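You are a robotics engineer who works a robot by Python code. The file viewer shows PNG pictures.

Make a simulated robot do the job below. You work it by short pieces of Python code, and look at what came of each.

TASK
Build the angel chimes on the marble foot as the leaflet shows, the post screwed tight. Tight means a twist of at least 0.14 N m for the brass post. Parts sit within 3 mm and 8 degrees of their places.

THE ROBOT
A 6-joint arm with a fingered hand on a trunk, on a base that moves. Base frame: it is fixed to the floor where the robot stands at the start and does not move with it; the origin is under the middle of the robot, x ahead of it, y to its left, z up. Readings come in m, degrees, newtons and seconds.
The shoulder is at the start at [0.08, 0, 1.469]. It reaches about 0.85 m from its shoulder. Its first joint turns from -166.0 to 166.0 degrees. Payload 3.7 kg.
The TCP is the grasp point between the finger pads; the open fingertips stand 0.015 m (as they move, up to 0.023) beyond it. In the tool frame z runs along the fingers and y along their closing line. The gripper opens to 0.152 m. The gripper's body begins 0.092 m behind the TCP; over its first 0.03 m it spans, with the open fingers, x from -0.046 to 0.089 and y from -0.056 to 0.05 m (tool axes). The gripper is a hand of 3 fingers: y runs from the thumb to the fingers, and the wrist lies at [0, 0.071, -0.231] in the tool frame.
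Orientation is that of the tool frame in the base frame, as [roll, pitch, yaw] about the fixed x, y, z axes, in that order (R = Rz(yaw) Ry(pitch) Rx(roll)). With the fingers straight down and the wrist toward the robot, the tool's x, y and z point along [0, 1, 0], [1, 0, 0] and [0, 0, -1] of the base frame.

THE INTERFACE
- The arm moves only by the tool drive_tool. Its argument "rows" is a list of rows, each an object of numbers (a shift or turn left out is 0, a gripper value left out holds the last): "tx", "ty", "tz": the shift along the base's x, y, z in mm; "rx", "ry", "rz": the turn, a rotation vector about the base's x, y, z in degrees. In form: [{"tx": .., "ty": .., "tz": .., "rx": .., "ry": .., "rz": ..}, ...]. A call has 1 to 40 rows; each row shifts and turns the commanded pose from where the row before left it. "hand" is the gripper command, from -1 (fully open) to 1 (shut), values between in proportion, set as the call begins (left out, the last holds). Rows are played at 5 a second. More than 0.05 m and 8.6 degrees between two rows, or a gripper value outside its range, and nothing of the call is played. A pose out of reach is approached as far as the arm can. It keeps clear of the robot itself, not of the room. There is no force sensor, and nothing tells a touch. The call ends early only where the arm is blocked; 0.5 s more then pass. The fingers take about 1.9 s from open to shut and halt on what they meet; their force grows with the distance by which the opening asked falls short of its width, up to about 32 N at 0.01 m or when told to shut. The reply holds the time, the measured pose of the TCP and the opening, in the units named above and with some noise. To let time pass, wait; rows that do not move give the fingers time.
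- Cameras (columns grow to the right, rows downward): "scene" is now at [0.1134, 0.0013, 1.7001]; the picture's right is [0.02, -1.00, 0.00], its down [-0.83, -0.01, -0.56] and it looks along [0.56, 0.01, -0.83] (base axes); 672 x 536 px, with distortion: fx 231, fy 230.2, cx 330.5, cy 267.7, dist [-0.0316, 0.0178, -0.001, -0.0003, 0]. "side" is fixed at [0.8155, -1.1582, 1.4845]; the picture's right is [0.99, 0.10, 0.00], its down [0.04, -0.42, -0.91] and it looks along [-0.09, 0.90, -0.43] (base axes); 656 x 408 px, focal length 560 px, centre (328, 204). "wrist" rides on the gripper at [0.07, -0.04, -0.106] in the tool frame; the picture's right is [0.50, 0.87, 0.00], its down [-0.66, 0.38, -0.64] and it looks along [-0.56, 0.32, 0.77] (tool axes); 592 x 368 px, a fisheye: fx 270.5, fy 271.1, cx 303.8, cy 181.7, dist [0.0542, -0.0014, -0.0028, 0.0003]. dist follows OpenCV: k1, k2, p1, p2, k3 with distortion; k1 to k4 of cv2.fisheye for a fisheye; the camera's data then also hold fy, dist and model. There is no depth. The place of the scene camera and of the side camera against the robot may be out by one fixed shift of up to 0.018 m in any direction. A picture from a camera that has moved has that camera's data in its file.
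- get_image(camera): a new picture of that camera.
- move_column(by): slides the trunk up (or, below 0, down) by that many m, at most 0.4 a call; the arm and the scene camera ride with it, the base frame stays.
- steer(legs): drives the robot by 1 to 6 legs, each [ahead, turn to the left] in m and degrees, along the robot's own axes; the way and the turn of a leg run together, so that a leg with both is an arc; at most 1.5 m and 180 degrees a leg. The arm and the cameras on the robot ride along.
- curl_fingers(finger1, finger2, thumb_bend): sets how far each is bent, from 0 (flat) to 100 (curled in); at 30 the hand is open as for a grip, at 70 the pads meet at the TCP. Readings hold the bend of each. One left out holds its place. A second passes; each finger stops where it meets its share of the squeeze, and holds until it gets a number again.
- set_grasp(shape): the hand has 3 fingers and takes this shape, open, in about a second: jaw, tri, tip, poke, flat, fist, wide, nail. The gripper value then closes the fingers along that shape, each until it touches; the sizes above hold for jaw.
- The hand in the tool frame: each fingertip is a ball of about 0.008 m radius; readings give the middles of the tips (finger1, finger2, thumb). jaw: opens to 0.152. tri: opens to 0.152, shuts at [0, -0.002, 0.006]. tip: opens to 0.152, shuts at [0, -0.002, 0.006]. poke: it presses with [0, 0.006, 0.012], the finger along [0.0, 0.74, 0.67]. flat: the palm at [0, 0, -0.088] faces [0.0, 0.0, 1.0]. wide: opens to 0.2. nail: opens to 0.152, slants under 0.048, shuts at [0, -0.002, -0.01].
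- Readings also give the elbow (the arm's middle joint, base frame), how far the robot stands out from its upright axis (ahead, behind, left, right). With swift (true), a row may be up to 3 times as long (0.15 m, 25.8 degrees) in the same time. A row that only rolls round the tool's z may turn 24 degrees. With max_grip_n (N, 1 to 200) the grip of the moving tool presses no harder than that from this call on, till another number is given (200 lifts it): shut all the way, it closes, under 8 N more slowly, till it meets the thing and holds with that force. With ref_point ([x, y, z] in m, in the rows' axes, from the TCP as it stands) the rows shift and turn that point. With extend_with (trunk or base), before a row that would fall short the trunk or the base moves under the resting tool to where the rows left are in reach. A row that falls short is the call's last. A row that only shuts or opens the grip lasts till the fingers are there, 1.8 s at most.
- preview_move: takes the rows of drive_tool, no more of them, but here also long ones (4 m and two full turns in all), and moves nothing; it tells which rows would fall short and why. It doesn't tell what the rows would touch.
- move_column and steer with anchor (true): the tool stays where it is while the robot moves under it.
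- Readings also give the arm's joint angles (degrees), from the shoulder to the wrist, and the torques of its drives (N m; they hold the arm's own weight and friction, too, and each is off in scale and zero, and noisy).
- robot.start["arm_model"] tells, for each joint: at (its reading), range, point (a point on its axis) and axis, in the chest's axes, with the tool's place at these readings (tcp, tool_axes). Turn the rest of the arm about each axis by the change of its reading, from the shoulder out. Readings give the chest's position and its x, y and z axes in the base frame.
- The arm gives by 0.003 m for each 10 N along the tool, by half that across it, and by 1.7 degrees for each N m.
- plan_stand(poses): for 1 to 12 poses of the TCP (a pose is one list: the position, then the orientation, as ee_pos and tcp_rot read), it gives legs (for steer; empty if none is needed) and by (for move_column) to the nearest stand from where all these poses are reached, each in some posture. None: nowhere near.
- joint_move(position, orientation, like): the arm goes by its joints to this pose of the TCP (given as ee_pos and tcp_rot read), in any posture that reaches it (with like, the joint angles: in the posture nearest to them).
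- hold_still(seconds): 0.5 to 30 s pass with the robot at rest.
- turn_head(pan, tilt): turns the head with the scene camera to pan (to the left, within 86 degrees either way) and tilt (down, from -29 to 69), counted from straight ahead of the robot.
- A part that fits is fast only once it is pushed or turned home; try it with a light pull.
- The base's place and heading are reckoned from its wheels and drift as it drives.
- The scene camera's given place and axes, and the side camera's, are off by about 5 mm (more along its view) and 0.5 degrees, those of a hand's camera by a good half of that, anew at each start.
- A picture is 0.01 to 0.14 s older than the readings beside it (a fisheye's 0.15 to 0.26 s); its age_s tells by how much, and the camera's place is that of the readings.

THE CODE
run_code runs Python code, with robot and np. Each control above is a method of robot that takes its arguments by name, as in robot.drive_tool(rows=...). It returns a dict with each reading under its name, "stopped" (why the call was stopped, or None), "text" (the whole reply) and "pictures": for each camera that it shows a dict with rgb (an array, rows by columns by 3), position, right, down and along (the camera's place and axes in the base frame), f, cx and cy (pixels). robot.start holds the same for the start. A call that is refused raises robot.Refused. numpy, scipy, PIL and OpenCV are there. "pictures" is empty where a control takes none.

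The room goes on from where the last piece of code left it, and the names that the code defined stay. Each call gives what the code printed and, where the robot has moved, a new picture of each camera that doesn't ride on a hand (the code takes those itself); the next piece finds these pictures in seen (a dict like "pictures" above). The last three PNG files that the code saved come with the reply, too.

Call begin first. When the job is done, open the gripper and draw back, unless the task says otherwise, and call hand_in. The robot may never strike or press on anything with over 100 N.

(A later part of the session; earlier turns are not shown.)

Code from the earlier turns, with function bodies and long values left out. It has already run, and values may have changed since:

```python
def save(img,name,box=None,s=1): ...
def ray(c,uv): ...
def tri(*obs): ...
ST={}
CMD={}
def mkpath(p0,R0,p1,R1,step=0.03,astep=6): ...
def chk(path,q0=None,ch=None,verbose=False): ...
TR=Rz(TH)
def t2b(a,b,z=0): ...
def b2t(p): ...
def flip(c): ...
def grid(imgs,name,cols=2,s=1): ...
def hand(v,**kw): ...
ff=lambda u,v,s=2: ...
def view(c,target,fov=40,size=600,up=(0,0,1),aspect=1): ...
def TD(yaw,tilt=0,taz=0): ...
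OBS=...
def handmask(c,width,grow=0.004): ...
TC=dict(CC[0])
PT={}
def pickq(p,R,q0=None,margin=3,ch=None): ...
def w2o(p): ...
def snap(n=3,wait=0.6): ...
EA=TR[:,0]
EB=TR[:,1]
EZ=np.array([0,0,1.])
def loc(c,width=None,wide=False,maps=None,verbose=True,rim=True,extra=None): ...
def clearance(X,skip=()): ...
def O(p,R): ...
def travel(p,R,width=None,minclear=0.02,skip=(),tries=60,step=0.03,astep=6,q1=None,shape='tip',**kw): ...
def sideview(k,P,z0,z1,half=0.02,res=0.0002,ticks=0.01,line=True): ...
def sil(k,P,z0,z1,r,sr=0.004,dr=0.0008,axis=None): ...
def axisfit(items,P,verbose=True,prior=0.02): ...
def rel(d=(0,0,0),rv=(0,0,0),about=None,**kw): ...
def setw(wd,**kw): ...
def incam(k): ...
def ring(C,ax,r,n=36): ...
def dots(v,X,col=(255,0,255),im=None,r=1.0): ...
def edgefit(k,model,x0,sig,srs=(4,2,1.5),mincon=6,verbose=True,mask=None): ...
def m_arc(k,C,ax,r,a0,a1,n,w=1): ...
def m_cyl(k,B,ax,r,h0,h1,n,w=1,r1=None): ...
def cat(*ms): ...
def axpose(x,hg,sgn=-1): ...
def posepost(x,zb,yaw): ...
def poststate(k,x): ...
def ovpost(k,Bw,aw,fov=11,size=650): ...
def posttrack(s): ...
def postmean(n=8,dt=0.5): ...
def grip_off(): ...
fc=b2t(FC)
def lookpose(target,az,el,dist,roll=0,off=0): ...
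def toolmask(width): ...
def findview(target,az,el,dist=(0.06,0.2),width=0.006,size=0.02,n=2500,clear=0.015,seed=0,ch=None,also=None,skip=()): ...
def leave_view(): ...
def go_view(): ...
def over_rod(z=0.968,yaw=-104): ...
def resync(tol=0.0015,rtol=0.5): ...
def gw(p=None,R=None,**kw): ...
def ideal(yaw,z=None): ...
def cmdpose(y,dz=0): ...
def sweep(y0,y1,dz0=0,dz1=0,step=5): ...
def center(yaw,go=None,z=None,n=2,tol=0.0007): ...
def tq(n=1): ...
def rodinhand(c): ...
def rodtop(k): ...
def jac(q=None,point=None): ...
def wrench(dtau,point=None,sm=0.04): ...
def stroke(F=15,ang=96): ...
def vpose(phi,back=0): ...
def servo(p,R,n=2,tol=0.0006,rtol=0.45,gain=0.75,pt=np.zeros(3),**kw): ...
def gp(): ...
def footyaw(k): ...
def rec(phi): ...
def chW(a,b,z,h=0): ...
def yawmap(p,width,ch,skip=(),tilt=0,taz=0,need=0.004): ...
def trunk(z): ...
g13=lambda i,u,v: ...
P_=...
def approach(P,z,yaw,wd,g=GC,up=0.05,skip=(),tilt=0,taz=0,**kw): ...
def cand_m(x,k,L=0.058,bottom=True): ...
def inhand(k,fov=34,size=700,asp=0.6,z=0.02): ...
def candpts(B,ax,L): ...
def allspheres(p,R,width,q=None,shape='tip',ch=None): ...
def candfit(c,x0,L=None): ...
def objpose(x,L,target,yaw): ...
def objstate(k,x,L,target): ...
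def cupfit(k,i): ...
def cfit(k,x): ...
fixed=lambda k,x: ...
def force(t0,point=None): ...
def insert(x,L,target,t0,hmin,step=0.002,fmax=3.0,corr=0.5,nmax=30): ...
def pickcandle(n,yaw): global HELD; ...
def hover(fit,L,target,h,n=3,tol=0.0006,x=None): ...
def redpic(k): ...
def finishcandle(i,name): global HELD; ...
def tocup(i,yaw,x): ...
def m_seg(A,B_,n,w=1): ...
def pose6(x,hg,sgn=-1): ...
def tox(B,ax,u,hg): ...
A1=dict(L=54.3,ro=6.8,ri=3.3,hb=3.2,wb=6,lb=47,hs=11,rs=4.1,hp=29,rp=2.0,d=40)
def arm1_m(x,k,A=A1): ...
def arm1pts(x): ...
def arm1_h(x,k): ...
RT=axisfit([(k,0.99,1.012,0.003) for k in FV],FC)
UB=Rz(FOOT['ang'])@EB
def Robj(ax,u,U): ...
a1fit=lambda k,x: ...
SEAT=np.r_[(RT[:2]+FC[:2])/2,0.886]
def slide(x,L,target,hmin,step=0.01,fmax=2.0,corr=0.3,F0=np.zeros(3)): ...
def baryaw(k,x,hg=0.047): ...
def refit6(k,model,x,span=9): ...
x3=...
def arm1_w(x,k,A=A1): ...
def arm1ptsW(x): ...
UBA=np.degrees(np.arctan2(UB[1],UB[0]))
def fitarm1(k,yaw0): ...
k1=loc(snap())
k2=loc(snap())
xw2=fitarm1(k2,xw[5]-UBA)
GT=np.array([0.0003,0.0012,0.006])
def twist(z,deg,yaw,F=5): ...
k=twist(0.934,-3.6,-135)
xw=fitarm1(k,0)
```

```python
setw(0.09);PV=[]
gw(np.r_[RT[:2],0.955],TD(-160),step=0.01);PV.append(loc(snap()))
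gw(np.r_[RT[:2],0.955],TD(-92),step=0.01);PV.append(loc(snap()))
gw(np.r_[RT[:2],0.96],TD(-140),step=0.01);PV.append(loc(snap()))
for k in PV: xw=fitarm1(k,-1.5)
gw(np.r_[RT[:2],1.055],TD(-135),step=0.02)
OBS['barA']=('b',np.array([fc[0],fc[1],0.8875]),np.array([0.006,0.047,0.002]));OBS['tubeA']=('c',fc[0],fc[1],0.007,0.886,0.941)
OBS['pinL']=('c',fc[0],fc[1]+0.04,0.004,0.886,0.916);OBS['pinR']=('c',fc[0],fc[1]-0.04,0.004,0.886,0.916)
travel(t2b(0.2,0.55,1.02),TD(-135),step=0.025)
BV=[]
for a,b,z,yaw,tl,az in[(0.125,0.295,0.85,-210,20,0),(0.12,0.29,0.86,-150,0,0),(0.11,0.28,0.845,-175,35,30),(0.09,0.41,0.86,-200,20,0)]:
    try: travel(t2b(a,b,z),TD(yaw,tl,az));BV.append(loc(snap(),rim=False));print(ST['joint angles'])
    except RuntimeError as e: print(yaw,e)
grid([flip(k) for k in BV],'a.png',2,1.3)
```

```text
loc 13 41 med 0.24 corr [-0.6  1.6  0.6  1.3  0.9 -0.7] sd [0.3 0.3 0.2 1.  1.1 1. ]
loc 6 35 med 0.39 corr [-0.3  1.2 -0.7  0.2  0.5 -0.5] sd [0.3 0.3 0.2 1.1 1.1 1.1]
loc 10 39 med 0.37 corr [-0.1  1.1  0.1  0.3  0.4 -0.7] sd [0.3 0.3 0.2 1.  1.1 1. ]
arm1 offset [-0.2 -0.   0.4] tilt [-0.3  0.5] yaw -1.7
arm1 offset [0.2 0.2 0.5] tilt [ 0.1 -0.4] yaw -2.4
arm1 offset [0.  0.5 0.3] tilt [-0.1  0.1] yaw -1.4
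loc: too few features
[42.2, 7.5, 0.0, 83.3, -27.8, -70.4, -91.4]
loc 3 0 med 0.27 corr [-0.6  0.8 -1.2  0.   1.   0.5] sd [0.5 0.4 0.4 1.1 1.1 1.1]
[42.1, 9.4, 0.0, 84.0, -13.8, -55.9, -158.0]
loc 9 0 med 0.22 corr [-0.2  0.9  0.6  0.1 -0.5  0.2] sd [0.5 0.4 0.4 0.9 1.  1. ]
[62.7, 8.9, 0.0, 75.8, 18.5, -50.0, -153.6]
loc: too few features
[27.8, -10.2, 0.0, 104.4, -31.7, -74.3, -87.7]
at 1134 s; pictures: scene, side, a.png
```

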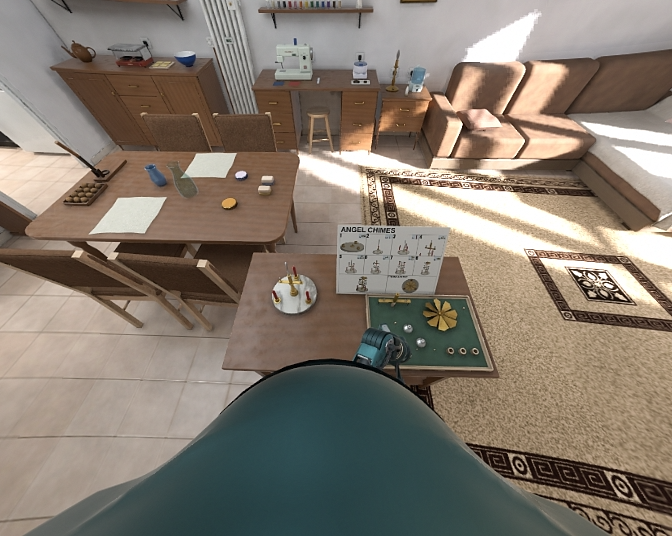

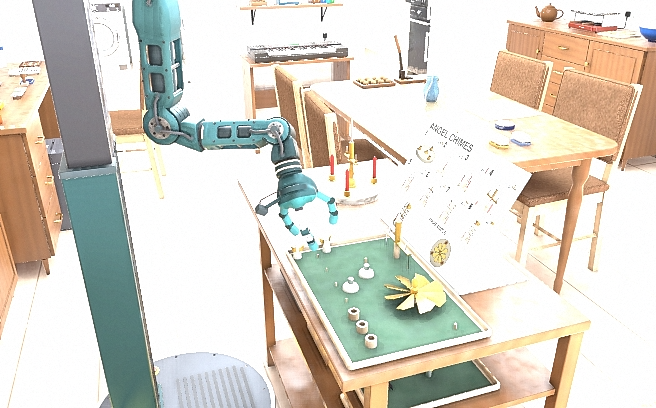

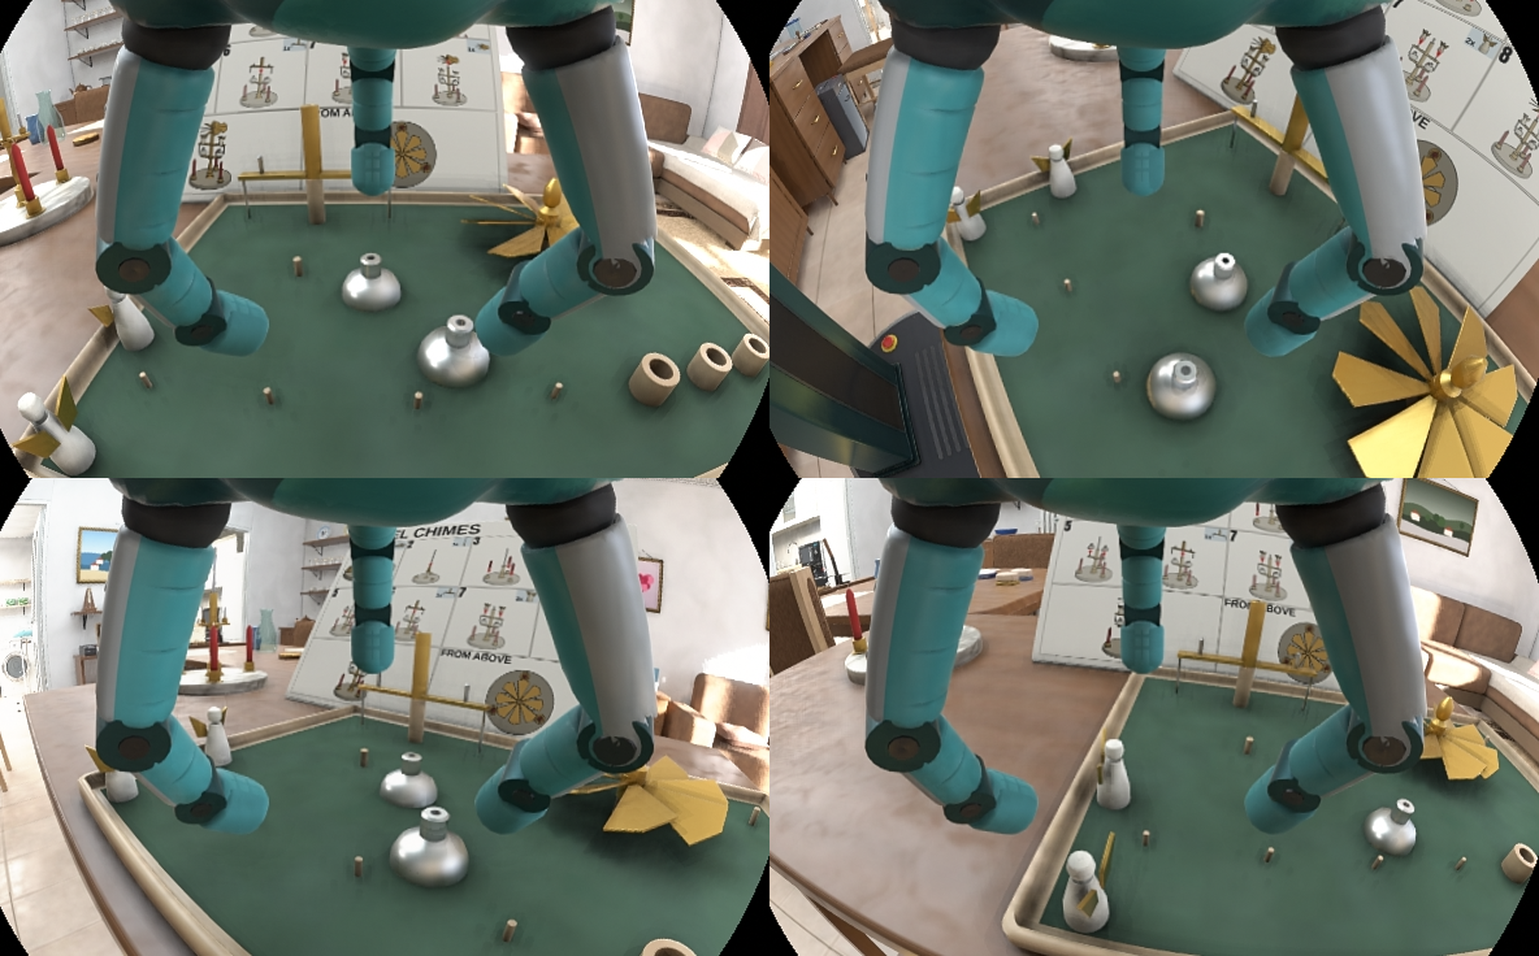

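```python
for k in BV: print(b2t(k['pt']).round(4),[b2t(k['pt']+k['Rt']@t).round(3) for t in k['raw']['tips']])
for n,o in dict(bell1=[(0,371,258),(1,1225,261),(2,411,757)],bell2=[(0,460,324),(1,1186,369),(2,435,812),(3,1406,805)],ang1=[(1,1056,150),(2,214,711),(3,1113,746)],ang2=[(0,29,400),(3,1080,860),(1,955,190)],peg1=[(0,297,258),(1,1200,212),(2,364,750),(3,1249,738)]).items():
    Xp,e=tri(*[(BV[i],g13(i,u,v)) for i,u,v in o]);PT[n]=Xp;print(n,b2t(Xp),(e*1000).round(1))
# replay the planned way to the first view
p0,R0=O(t2b(0.2,0.55,1.02),TD(-135));p1,R1=O(t2b(0.125,0.295,0.85),TD(-210,20,0));q0=pickq(p0,R0,[0,20,0,100,-30,-100,-140])
path=mkpath(p0,R0,p1,R1);print(chk(path,q0))
print([round(clearance(allspheres(p,R,0.09),tuple(n for n in OBS if n!='bell1'))[0],3) for p,R in path])
grid([sideview(BV[i],PT['bell2'],0.775,0.825,0.024,0.0001,0.005) for i in (0,2)]+[sideview(BV[i],PT['bell1'],0.775,0.825,0.024,0.0001,0.005) for i in (0,2)],'a.png',2)
```

```text
[0.1243 0.2967 0.8477] [array([0.101, 0.343, 0.833]), array([0.175, 0.296, 0.861]), array([0.102, 0.251, 0.833])]
[0.1225 0.2916 0.8607] [array([0.069, 0.291, 0.855]), array([0.149, 0.337, 0.856]), array([0.148, 0.246, 0.854])]
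[0.1092 0.2812 0.8446] [array([0.068, 0.308, 0.822]), array([0.147, 0.308, 0.871]), array([0.12 , 0.233, 0.827])]
[0.0907 0.4124 0.858 ] [array([0.06 , 0.453, 0.841]), array([0.141, 0.421, 0.871]), array([0.076, 0.363, 0.846])]
bell1 [0.1789 0.2994 0.8135] [1.  0.3 1.1]
bell2 [0.126  0.2592 0.8129] [1.1 0.3 0.3 0.7]
ang1 [0.1302 0.4338 0.825 ] [0.7 0.7 0.3]
ang2 [0.0548 0.4275 0.8257] [1.6 0.7 1.2]
peg1 [0.1998 0.3487 0.7996] [1.8 0.7 0.5 1.1]
(True, 'margin 19 maxstep 5', array([ 42.2641,   8.0875,   0.    ,  83.0046, -27.6936, -70.9574, -91.419 ]))
[np.float64(0.251), np.float64(0.226), np.float64(0.2), np.float64(0.176), np.float64(0.152), np.float64(0.129), np.float64(0.108), np.float64(0.09), np.float64(0.074), np.float64(0.06), np.float64(0.05), np.float64(0.032), np.float64(0.016)]
at 1134 s; pictures: a.png
```

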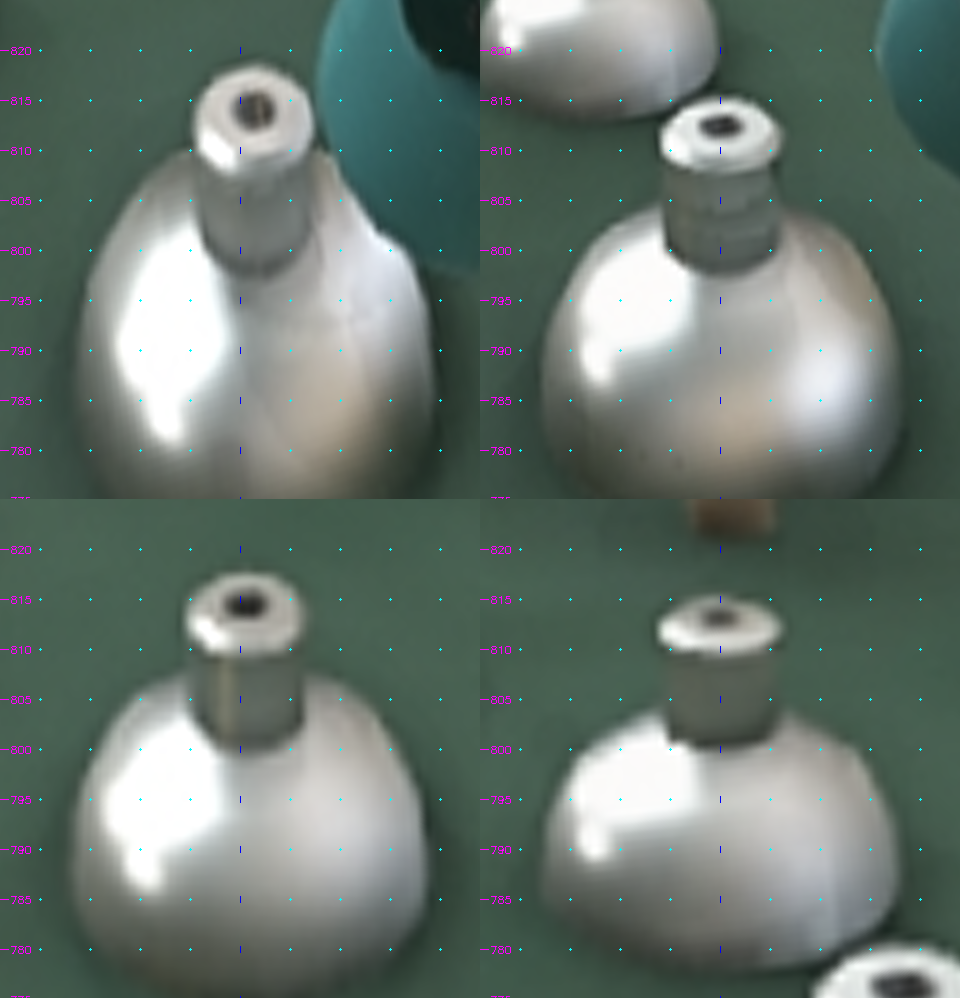

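```python
o,d=ray(TC,ff(575,72))
for z in(-0.095,-0.092,-0.088,-0.085): X=o+d*(z-o[2])/d[2];print(z,X)
for n in('bell1','bell2'):
    for it in range(2): P_=axisfit([(k,0.805,0.809,0.006) for k in BV[:3]],PT[n] if it==0 else P_,verbose=it==1)
    print(n,b2t(P_),b2t(PT[n]));v=b2t(PT[n]);OBS[n]=('c',v[0],v[1],0.018,0.78,0.80);OBS[n+'k']=('c',v[0],v[1],0.006,0.78,0.813)
BM=dict(hk=25.5,rk=6.0,rh=2.1,rb=18.0)
def bell_m(x,k,M=BM,held=False):
    B,ax=axpose(x,0.022);p={a:b*1e-3 for a,b in M.items()}
    ms=[m_arc(k,B+ax*p['hk'],ax,p['rh'],0,330,12),m_arc(k,B+ax*(p['hk']-0.0012),ax,p['rk'],-60 if held else -90,60 if held else 90,9,0.7),m_arc(k,B+ax*(p['hk']-0.0012),ax,p['rk'],110,250,9,0.7),m_arc(k,B+ax*0.0005,ax,p['rb'],-62 if held else -95,62 if held else 95,18)]
    return cat(*ms)
def bellpts(x):
    B,ax=axpose(x,0.022);return np.r_[ring(B,ax,0.018,40),ring(B+ax*0.0243,ax,0.006,16),ring(B+ax*0.0255,ax,0.0021,8)]
def bell_approach(n,yaw):
    P_=PT[n];g=np.array([0,0.001,0.006]);R=TD(yaw);setw(0.035)
    travel(np.r_[P_[:2],0.87]-R@g,R,step=0.02);k=servo(np.r_[P_[:2],0.87]-R@g,R,n=1,tol=0.001,pt=g,rim=False)
    rel(-EZ*0.03,step=0.008);k=loc(snap(),rim=False,verbose=False)
    x0=np.r_[k['Rt'].T@(np.r_[P_[:2],0.809]-k['pt'])*1000,np.degrees((k['Rt'].T@EZ)[:2])]
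    x=edgefit(incam(k),bell_m,x0,[2,2,0.6,.2,.2],srs=(5,3,1.5));Pn=k['pt']+k['Rt']@(x[:3]*1e-3);print('bell vs expected',(TR.T@(Pn-np.r_[P_[:2],0.809])*1000).round(1))
    save(dots(inhand(k,36,600,1,0.04),bellpts(x)),'a.png');return k,x,Pn,R,g
k,xb,Pn,R,g=bell_approach('bell1',-170)
```

```text
-0.095 [ 0.0384 -0.0225 -0.095 ]
-0.092 [ 0.0307 -0.018  -0.092 ]
-0.088 [ 0.0204 -0.012  -0.088 ]
-0.085 [ 0.0127 -0.0075 -0.085 ]
offs [-0.  -0.  -0.4] res [-0.1 -0.2  0.3] [(np.float64(5.7), 33), (np.float64(5.2), 32), (np.float64(5.2), 4)]
bell1 [0.1775 0.2988 0.    ] [0.1789 0.2994 0.8135]
offs [-2.   1.2 -1.6] res [-0.  -0.1  1.6] [(np.float64(6.1), 32), (np.float64(6.4), 33), (np.float64(5.3), 10)]
bell2 [0.1255 0.2575 0.    ] [0.126  0.2592 0.8129]
loc: too few features
  err mm [-0.2 -0.3 -1. ] deg [ 0.02 -0.1   0.12] n 0
loc: too few features
edgefit 46 / 48 med px 0.20 [-3.33  2.19 39.45  0.2  -0.01] sd [0.21 0.13 0.43 0.18 0.17]
bell vs expected [ 2.8  0.9 -1.3]
at 1140 s; pictures: scene, side, a.png
```

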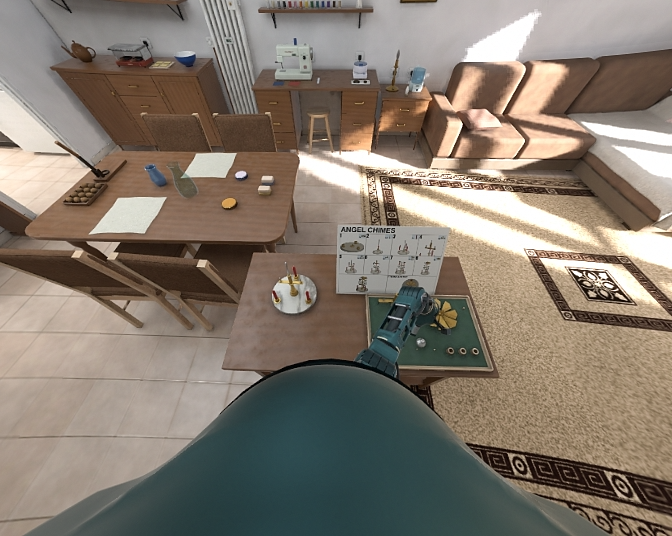

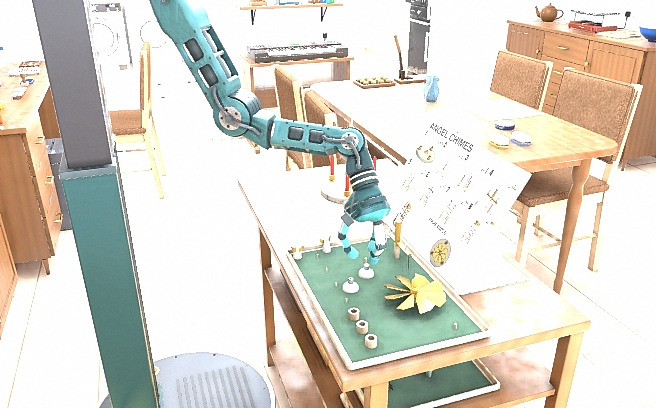

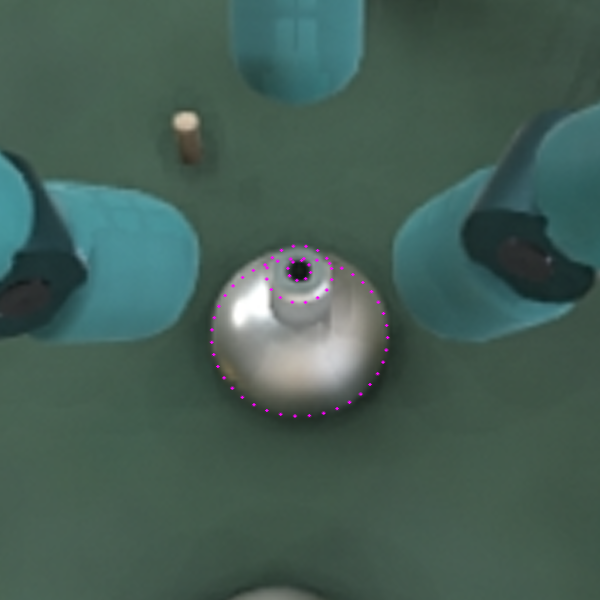

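```python
def toolservo(model,x,g,sig,n=3,tol=0.6,pre=None):
    for i in range(n+1):
        d=x[:3]-np.array(g)
        if i and np.linalg.norm(d[:2])<tol and abs(d[2])<tol*1.3: break
        if i==n: break
        d=d*(0.7 if np.linalg.norm(d)<2 else 1);c0=LASTK[0];rel(CMD['R']@d*1e-3,step=0.005);k=loc(snap(3,0.5),rim=False,verbose=False);LASTK[0]=k
        # predicted from the camera readings
        x0=x.copy();x0[:3]=k['Rt'].T@(c0['pt']+c0['Rt']@(x[:3]*1e-3)-k['pt'])*1000
        x=edgefit(incam(k),model,x0,sig,srs=(4,2,1.2),verbose=False);print('  in tool',x.round(1),'predicted',x0[:3].round(1),'z world %.1f'%((k['pt']+k['Rt']@(x[:3]*1e-3))[2]*1000))
    return LASTK[0],x
LASTK=[k]
k,xb=toolservo(bell_m,xb,[0,1,13],[1,1,0.7,.1,.1],n=1)
k,xb=toolservo(bell_m,xb,[0,1,6.2],[1,1,0.7,.1,.1],n=3)
save(dots(inhand(k,36,700,1,0.015),bellpts(xb)),'a.png')
```

```text
loc: too few features
  in tool [ 0.3  1.  13.8  0.2  0. ] predicted [-0.4  0.6 14.2] z world 808.1
loc: too few features
  in tool [0.  1.6 5.6 0.2 0. ] predicted [0.8 3.3 6.4] z world 808.9
at 1143 s; pictures: scene, side, a.png
```

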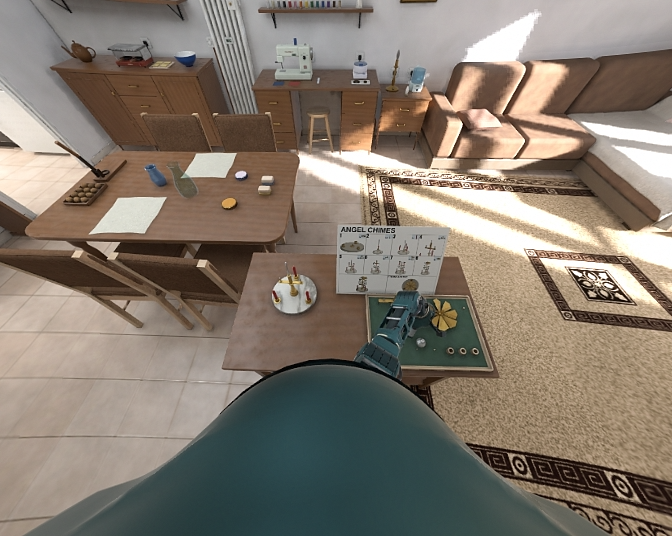

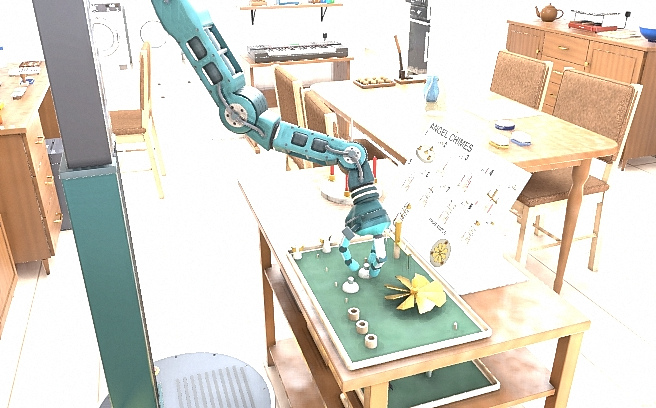

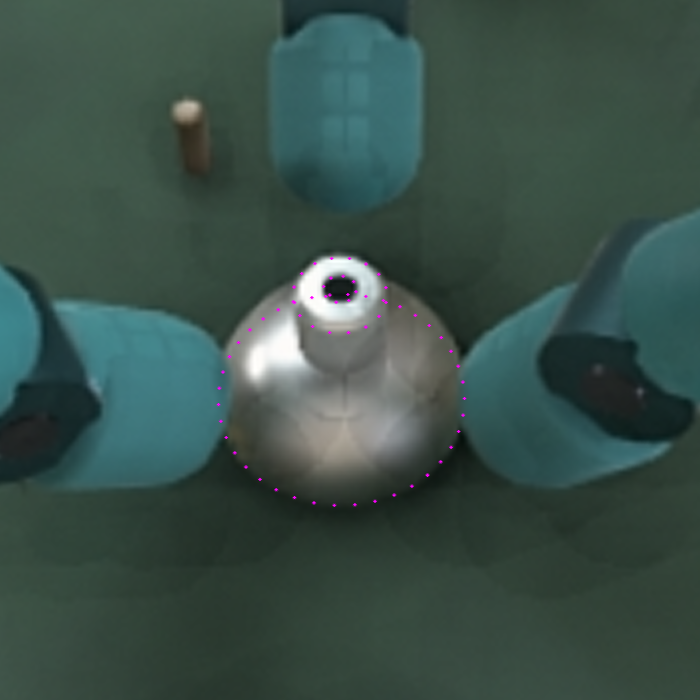

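```python
bell_h=lambda x,k:bell_m(x,k,held=True)
def gripbell(xb):
    setw(0.02);hand(1,max_grip_n=5);kb=snap();print(ST['fingertips'],ST['gripper_width'])
    x1=edgefit(incam(kb),bell_h,xb,[1.5,1.5,0.7,3,3],srs=(5,3,1.5))
    rel(EZ*0.01,step=0.003);rel(EZ*0.03,step=0.008);kc=snap();x2=edgefit(incam(kc),bell_h,x1,[1,1,0.5,3,3],srs=(4,2,1.2));print(ST['fingertips'],ST['gripper_width'])
    grid([dots(inhand(k,32,650,1,0.015),bellpts(x)) for k,x in((kb,x1),(kc,x2))],'a.png');return x2
xb=gripbell(xb)
```

```text
[[0.0131, 0.0071, 0.0067], [-0.0114, 0.0071, 0.0078], [-0.0002, -0.0121, 0.0071]] 0.0093
edgefit 38 / 48 med px 0.14 [ 0.03  2.05  4.94 -0.79  4.12] sd [0.33 0.21 0.53 0.61 0.55]
edgefit 35 / 48 med px 0.16 [ 0.2   2.09  4.8  -1.24  4.56] sd [0.25 0.16 0.41 0.59 0.52]
[[0.0131, 0.0071, 0.0067], [-0.0114, 0.0071, 0.0078], [-0.0002, -0.0121, 0.0071]] 0.0088
at 1149 s; pictures: scene, side, a.png
```

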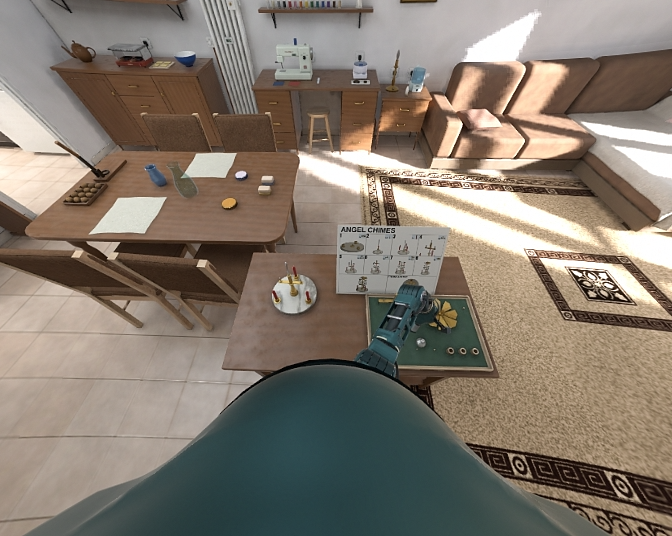

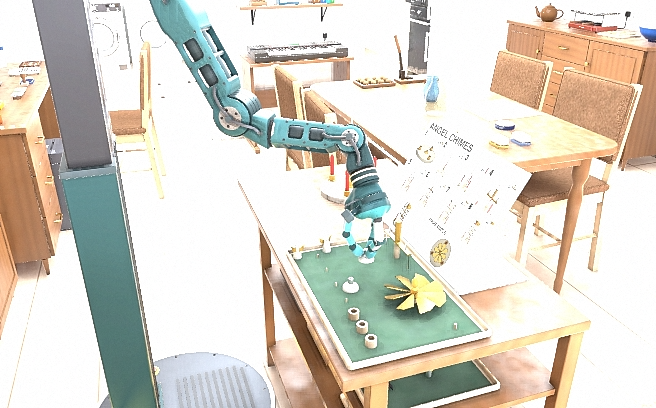

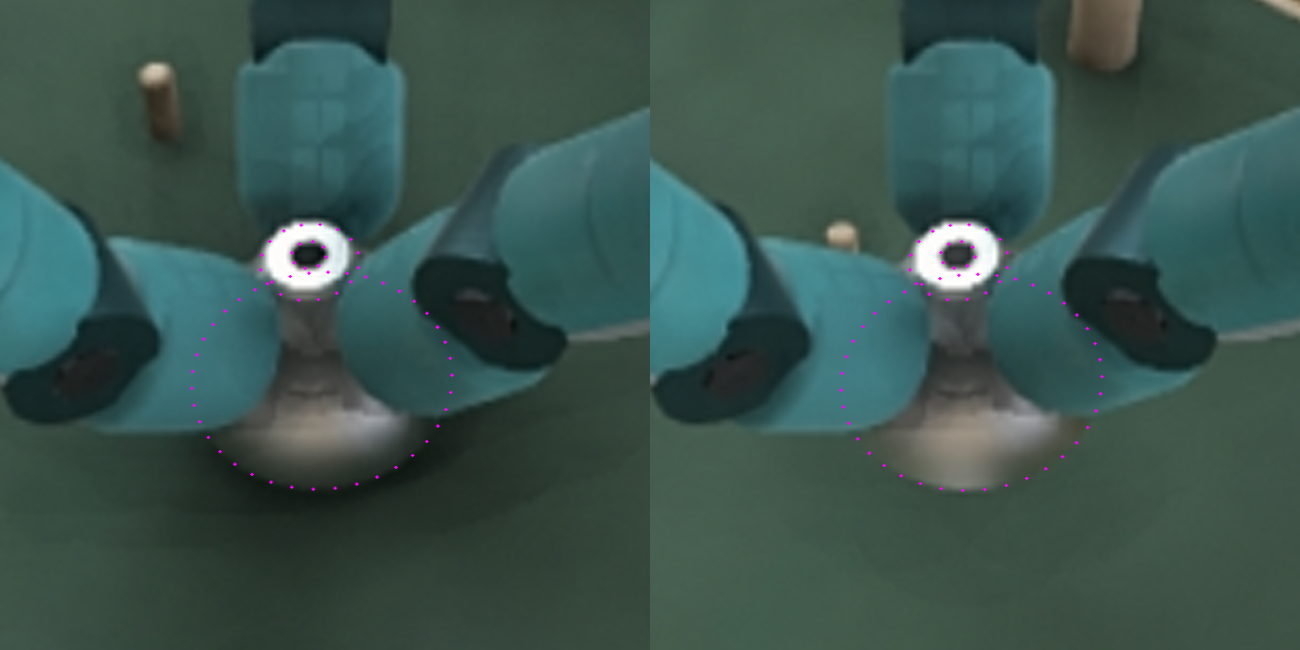

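```python
OBS.pop('bell1');OBS.pop('bell1k')
def heldbell(x):
    B,ax=axpose(x,0.022);return np.array([np.r_[q+ax*0.006,0.007] for q in ring(B,ax,0.011,8)])
HELD=heldbell(xb)
def pin1(xw,s): B,ax,u,v=pose6(xw,0.0,1);return B+s*u*0.04+ax*0.0300
rel(EZ*0.05,step=0.015);trunk(1.41)
travel(t2b(0.2,0.56,0.98),TD(-150),step=0.025)
PN=pin1(xw,-1);p,R,B=objpose(xb,0.022,PN+EZ*0.05,-168)
pl=mkpath(*O(p,R),*O(p-EZ*0.058,R),0.004);print([np.round(clearance(allspheres(a,b,0.025),('pinR','barA'))[0],4) for a,b in pl],chk(pl,pickq(*O(p,R))))
travel(p,R,step=0.02,tries=200)
k=loc(snap());xb2=edgefit(incam(k),bell_h,xb,[.5,.5,0.4,2,2],srs=(3,1.5));objstate(k,xb2,0.022,PN)
v=view(k,PN+EZ*0.02,50,900);save(dots(v,arm1ptsW(xw),(0,0,255),dots(v,bellpts(xb2)@k['Rt'].T+k['pt'])),'a.png')
```

```text
[np.float64(0.0186), np.float64(0.0186), np.float64(0.0186), np.float64(0.0186), np.float64(0.0177), np.float64(0.0161), np.float64(0.015), np.float64(0.0146), np.float64(0.0146), np.float64(0.0146), np.float64(0.0146), np.float64(0.0146), np.float64(0.0146), np.float64(0.0121), np.float64(0.0089)] (True, 'margin 7 maxstep 1', array([-20.4135,  41.485 ,   0.    ,  54.1806, -35.5451, -98.6317, -85.4966]))
loc 15 41 med 0.38 corr [-0.5  1.4 -0.8  1.3 -0.3 -1.8] sd [0.3 0.3 0.2 0.9 1.  0.7]
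edgefit 39 / 48 med px 0.14 [ 0.13  1.99  4.75 -0.57  4.93] sd [0.21 0.14 0.32 0.48 0.45]
  bottom-target mm [-0.6  3.8 53.2] tilt [-0.94  0.01]
at 1157 s; pictures: scene, side, a.png
```

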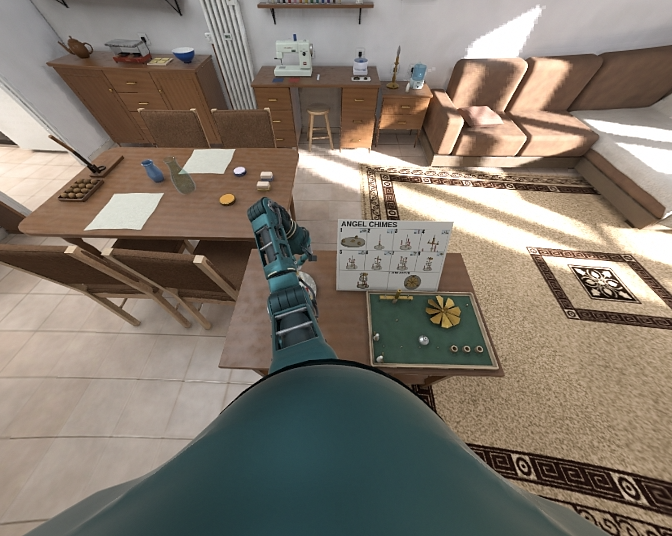

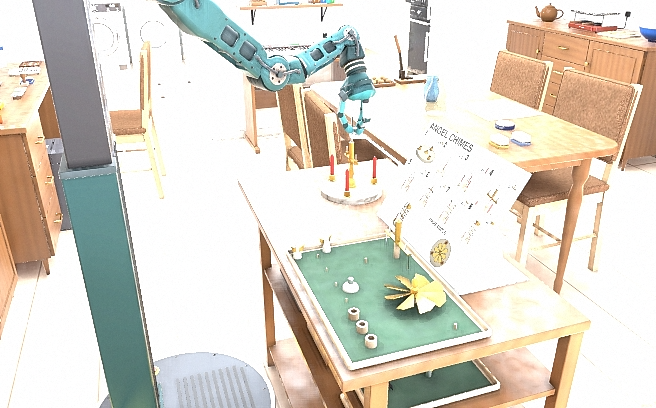

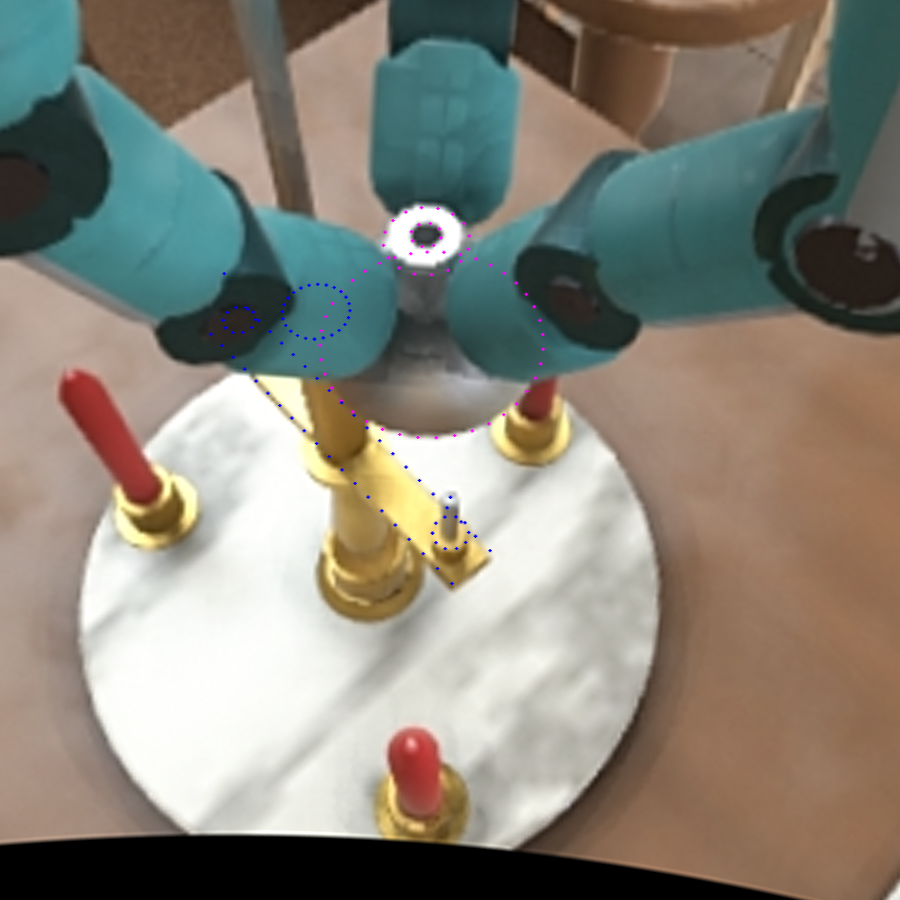

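```python
def pinfit(k,P,hs,rs=0.0043,rp=0.0018,drop=0.019):
    m=lambda x,kk:cat(m_cyl(kk,P+np.r_[x*1e-3,0],EZ,rp,-0.008,-0.002,5),m_arc(kk,P+np.r_[x*1e-3,-0.0012],EZ,rp,110,250,5),m_arc(kk,P+np.r_[x*1e-3,-drop],EZ,rs,-80,80,7))
    x=edgefit(k,m,[0,0],[.6,.6],srs=(2,1.2),mincon=5,verbose=False);print('  pin corr',(TR.T@np.r_[x,0]).round(2));return P+np.r_[x*1e-3,0]
xb=(xb+xb2)/2
Pa=pinfit(k,PN,0);rel(-EB*0.0038+EA*0.0005-EZ*0.008);k=loc(snap());Pb=pinfit(k,PN,0);PN2=(Pa+Pb+PN)/3
save(dots(view(k,PN2-EZ*0.008,10,500),np.r_[ring(PN2-EZ*0.0012,EZ,0.0018,10),ring(PN2-EZ*0.019,EZ,0.0043,16)]),'a.png')
k,xb,Bw,aw=hover(fixed,0.022,PN2,0.003,x=xb,tol=0.0005)
t0=tq(2);k,d,F=insert(xb,0.022,PN2,t0,-0.008,corr=0.4,fmax=1.0,step=0.002)
xb2=edgefit(incam(k),bell_h,xb,[.5,.5,0.4,2,2],srs=(3,1.5));save(flip(k),'b.png',None,2)
```

```text
pin corr [-0.08 -0.04  0.  ]
loc 17 39 med 0.35 corr [-0.7  1.7  0.5  1.3 -0.1 -1.1] sd [0.3 0.3 0.1 0.9 1.  0.6]
  pin corr [-0.18  0.03  0.  ]
  bottom-target mm [-0.4 -0.9 46.2] tilt [-0.65 -0.07]
  bottom-target mm [ 2.5 -0.1  2. ] tilt [-0.55 -0.05]
  bottom-target mm [-0.5 -0.1  2.5] tilt [-0.49 -0.05]
  bottom-target mm [-0.3 -0.1  2.6] tilt [-0.51 -0.06]
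  at [-0.4 -0.1  2.6] F [0.  0.  0.1]
  at [-0.4  0.1  1.4] F [0.  0.  0.1]
  at [ 0.   0.3 -0.1] F [ 0.   0.  -0.2]
  at [ 0.7 -0.4 -2.4] F [ 0.  -0.   0.1]
  at [ 0.6 -0.2 -4.1] F [-0.1 -0.   0.3]
  at [ 0.3  0.4 -6.5] F [-0.2  0.1 -0. ]
  at [-1.3 -0.5 -9.2] F [-0.1  0.   0.1]
edgefit 36 / 48 med px 0.16 [ 0.21  1.95  4.67 -0.58  4.9 ] sd [0.21 0.14 0.32 0.49 0.46]
at 1173 s; pictures: scene, side, a.png, b.png
```

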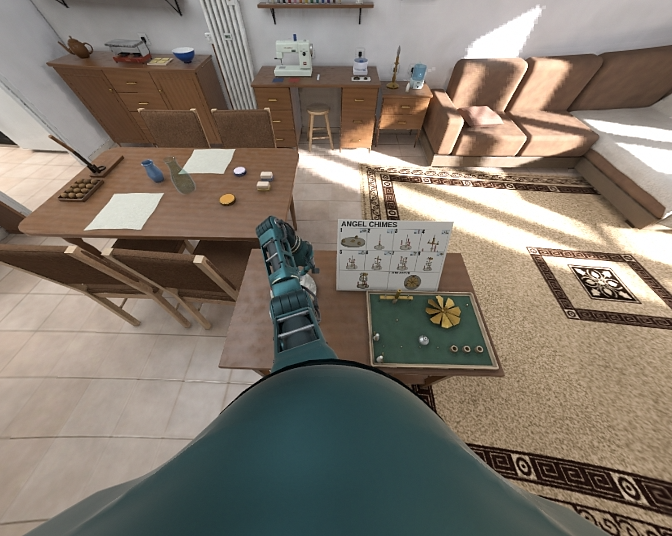

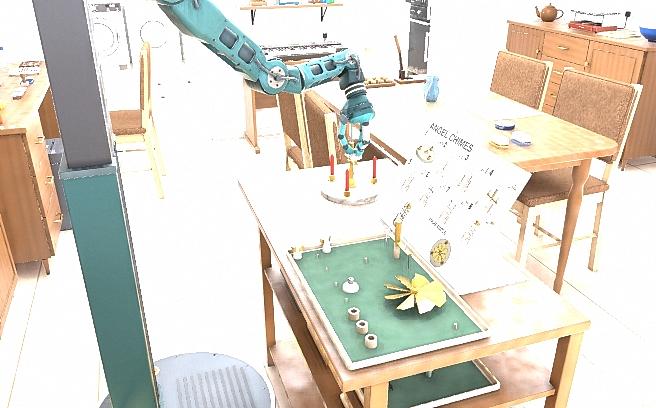

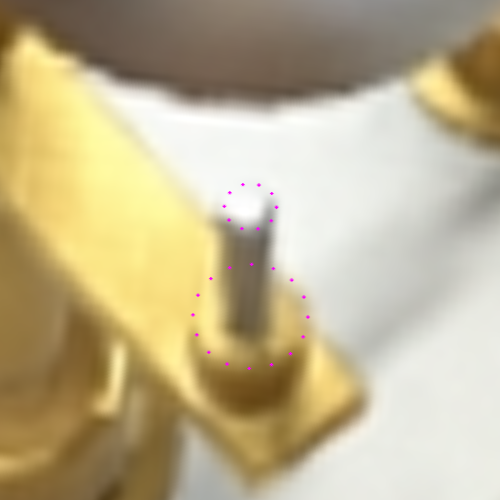

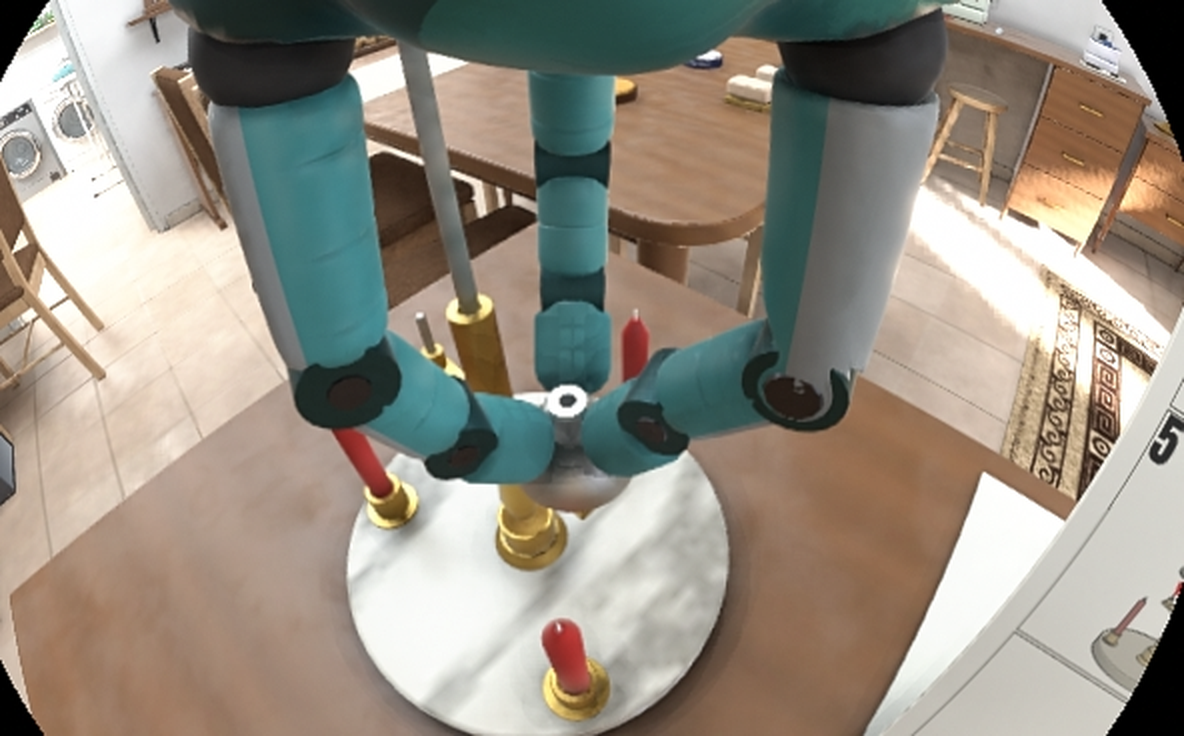

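```python
k,d,F=insert(xb,0.022,PN2,t0,-0.015,corr=0.5,fmax=1.0,step=0.002)
def farpin(k,s):
    P_=pin1(xw,s);r=sil(k,P_,P_[2]-0.012,P_[2]-0.003,0.0018,0.004,0.0003);return round(r[1]*1000,1)
print('far pin lateral',farpin(k,1))
for dd in(-0.002,0.004,-0.002):
    rel(EB*dd,step=0.001);k=loc(snap(2),verbose=False);x2=edgefit(incam(k),bell_h,xb,[.5,.5,0.4,3,3],srs=(3,1.5),verbose=False);Bw,aw=objstate(k,xb,0.022,PN2);print(x2.round(1),force(t0,w2o(Bw)).round(1),farpin(k,1))
```

```text
at [-1.2 -0.4 -9.4] F [0. 0. 0.]
  at [  0.4  -0.3 -10.3] F [-0.   0.   0.3]
  at [  0.5   0.1 -12.8] F [-0.1 -0.3  0.1]
  at [ -0.5   0.3 -14.2] F [0.1 0.2 0.3]
  at [ -0.5   0.2 -14.6] F [-0.3 -0.2  0. ]
  at [ -0.3  -0.4 -16. ] F [-0.2 -0.   0. ]
far pin lateral 0.7
  bottom-target mm [  0.9  -1.  -16.4] tilt [-0.46 -0.04]
[ 0.2  2.   4.7 -0.5  5.1] [ 0.1 -0.4 -0. ] 0.5
  bottom-target mm [  0.3   1.5 -16.6] tilt [-0.43  0.22]
[ 0.4  1.1  5.  -0.1  5.5] [ 0.1  3.2 -0.3] -0.3
  bottom-target mm [  0.3   0.5 -16.8] tilt [-0.57 -0.04]
[ 0.5  1.3  5.1 -0.   4.1] [0.1 0.3 0.1] -0.2
at 1187 s; pictures: scene, side
```

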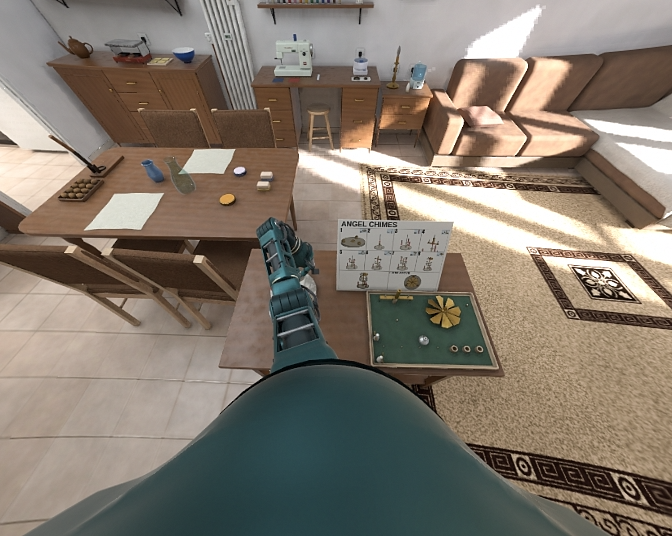

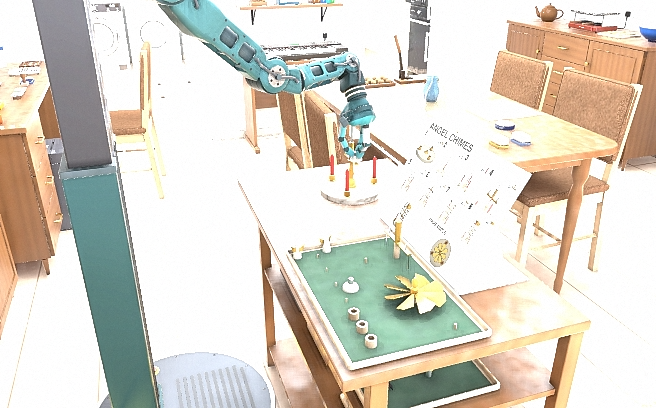

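```python
xb=x2
k,d,F=insert(xb,0.022,PN2,t0,-0.0195,corr=0.2,fmax=1.0,step=0.001,nmax=4)
setw(0.024);HELD=np.zeros((0,4));rel(EZ*0.012,step=0.004);setw(0.04);k=loc(snap())
def bellW(k,P,z0=0.897):
    m=lambda x,kk:bell_mw(x,kk);x=edgefit(k,m,np.r_[P[:2]*1000,z0*1000,0,0],[.5,.5,4,2,2],srs=(6,3,1.5),mask=handmask(k['raw'],k['raw']['width'],0.0005))
    print('bell bottom vs pin',(TR.T@(x[:3]-np.r_[P[:2],0]*1000)).round(1));return x
def bell_mw(x,k):
    B,ax=axpose(x,0,1);p={a:b*1e-3 for a,b in BM.items()}
    return cat(m_arc(k,B+ax*p['hk'],ax,p['rh'],0,330,12),m_arc(k,B+ax*(p['hk']-0.0012),ax,p['rk'],0,340,18,0.7),m_arc(k,B+ax*0.0005,ax,p['rb'],-95,95,18))
def bellptsW(x):
    B,ax=axpose(x,0,1);return np.r_[ring(B,ax,0.018,40),ring(B+ax*0.0243,ax,0.006,16),ring(B+ax*0.0255,ax,0.0021,8)]
xbw=bellW(k,PN2);save(dots(view(k,PN2,40,800),bellptsW(xbw)),'a.png')
```

```text
at [  0.4   0.  -17.2] F [0.1 0.2 0.1]
  at [ -0.5  -0.1 -17.4] F [ 0.1 -0.2  0.2]
  at [  0.3  -0.8 -17.6] F [-0.   0.2 -0.1]
  at [  0.3  -0.7 -18.6] F [ 0.1  0.3 -0. ]
loc 9 40 med 0.36 corr [-0.8  0.4 -1.1 -0.3  0.9 -0.2] sd [0.3 0.3 0.2 1.  1.1 1. ]
edgefit 39 / 48 med px 0.17 [753.84 377.89 895.7    0.96   2.74] sd [0.11 0.23 0.63 0.37 0.82]
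bell bottom vs pin [ -0.7   0.  895.7]
at 1195 s; pictures: scene, side, a.png
```

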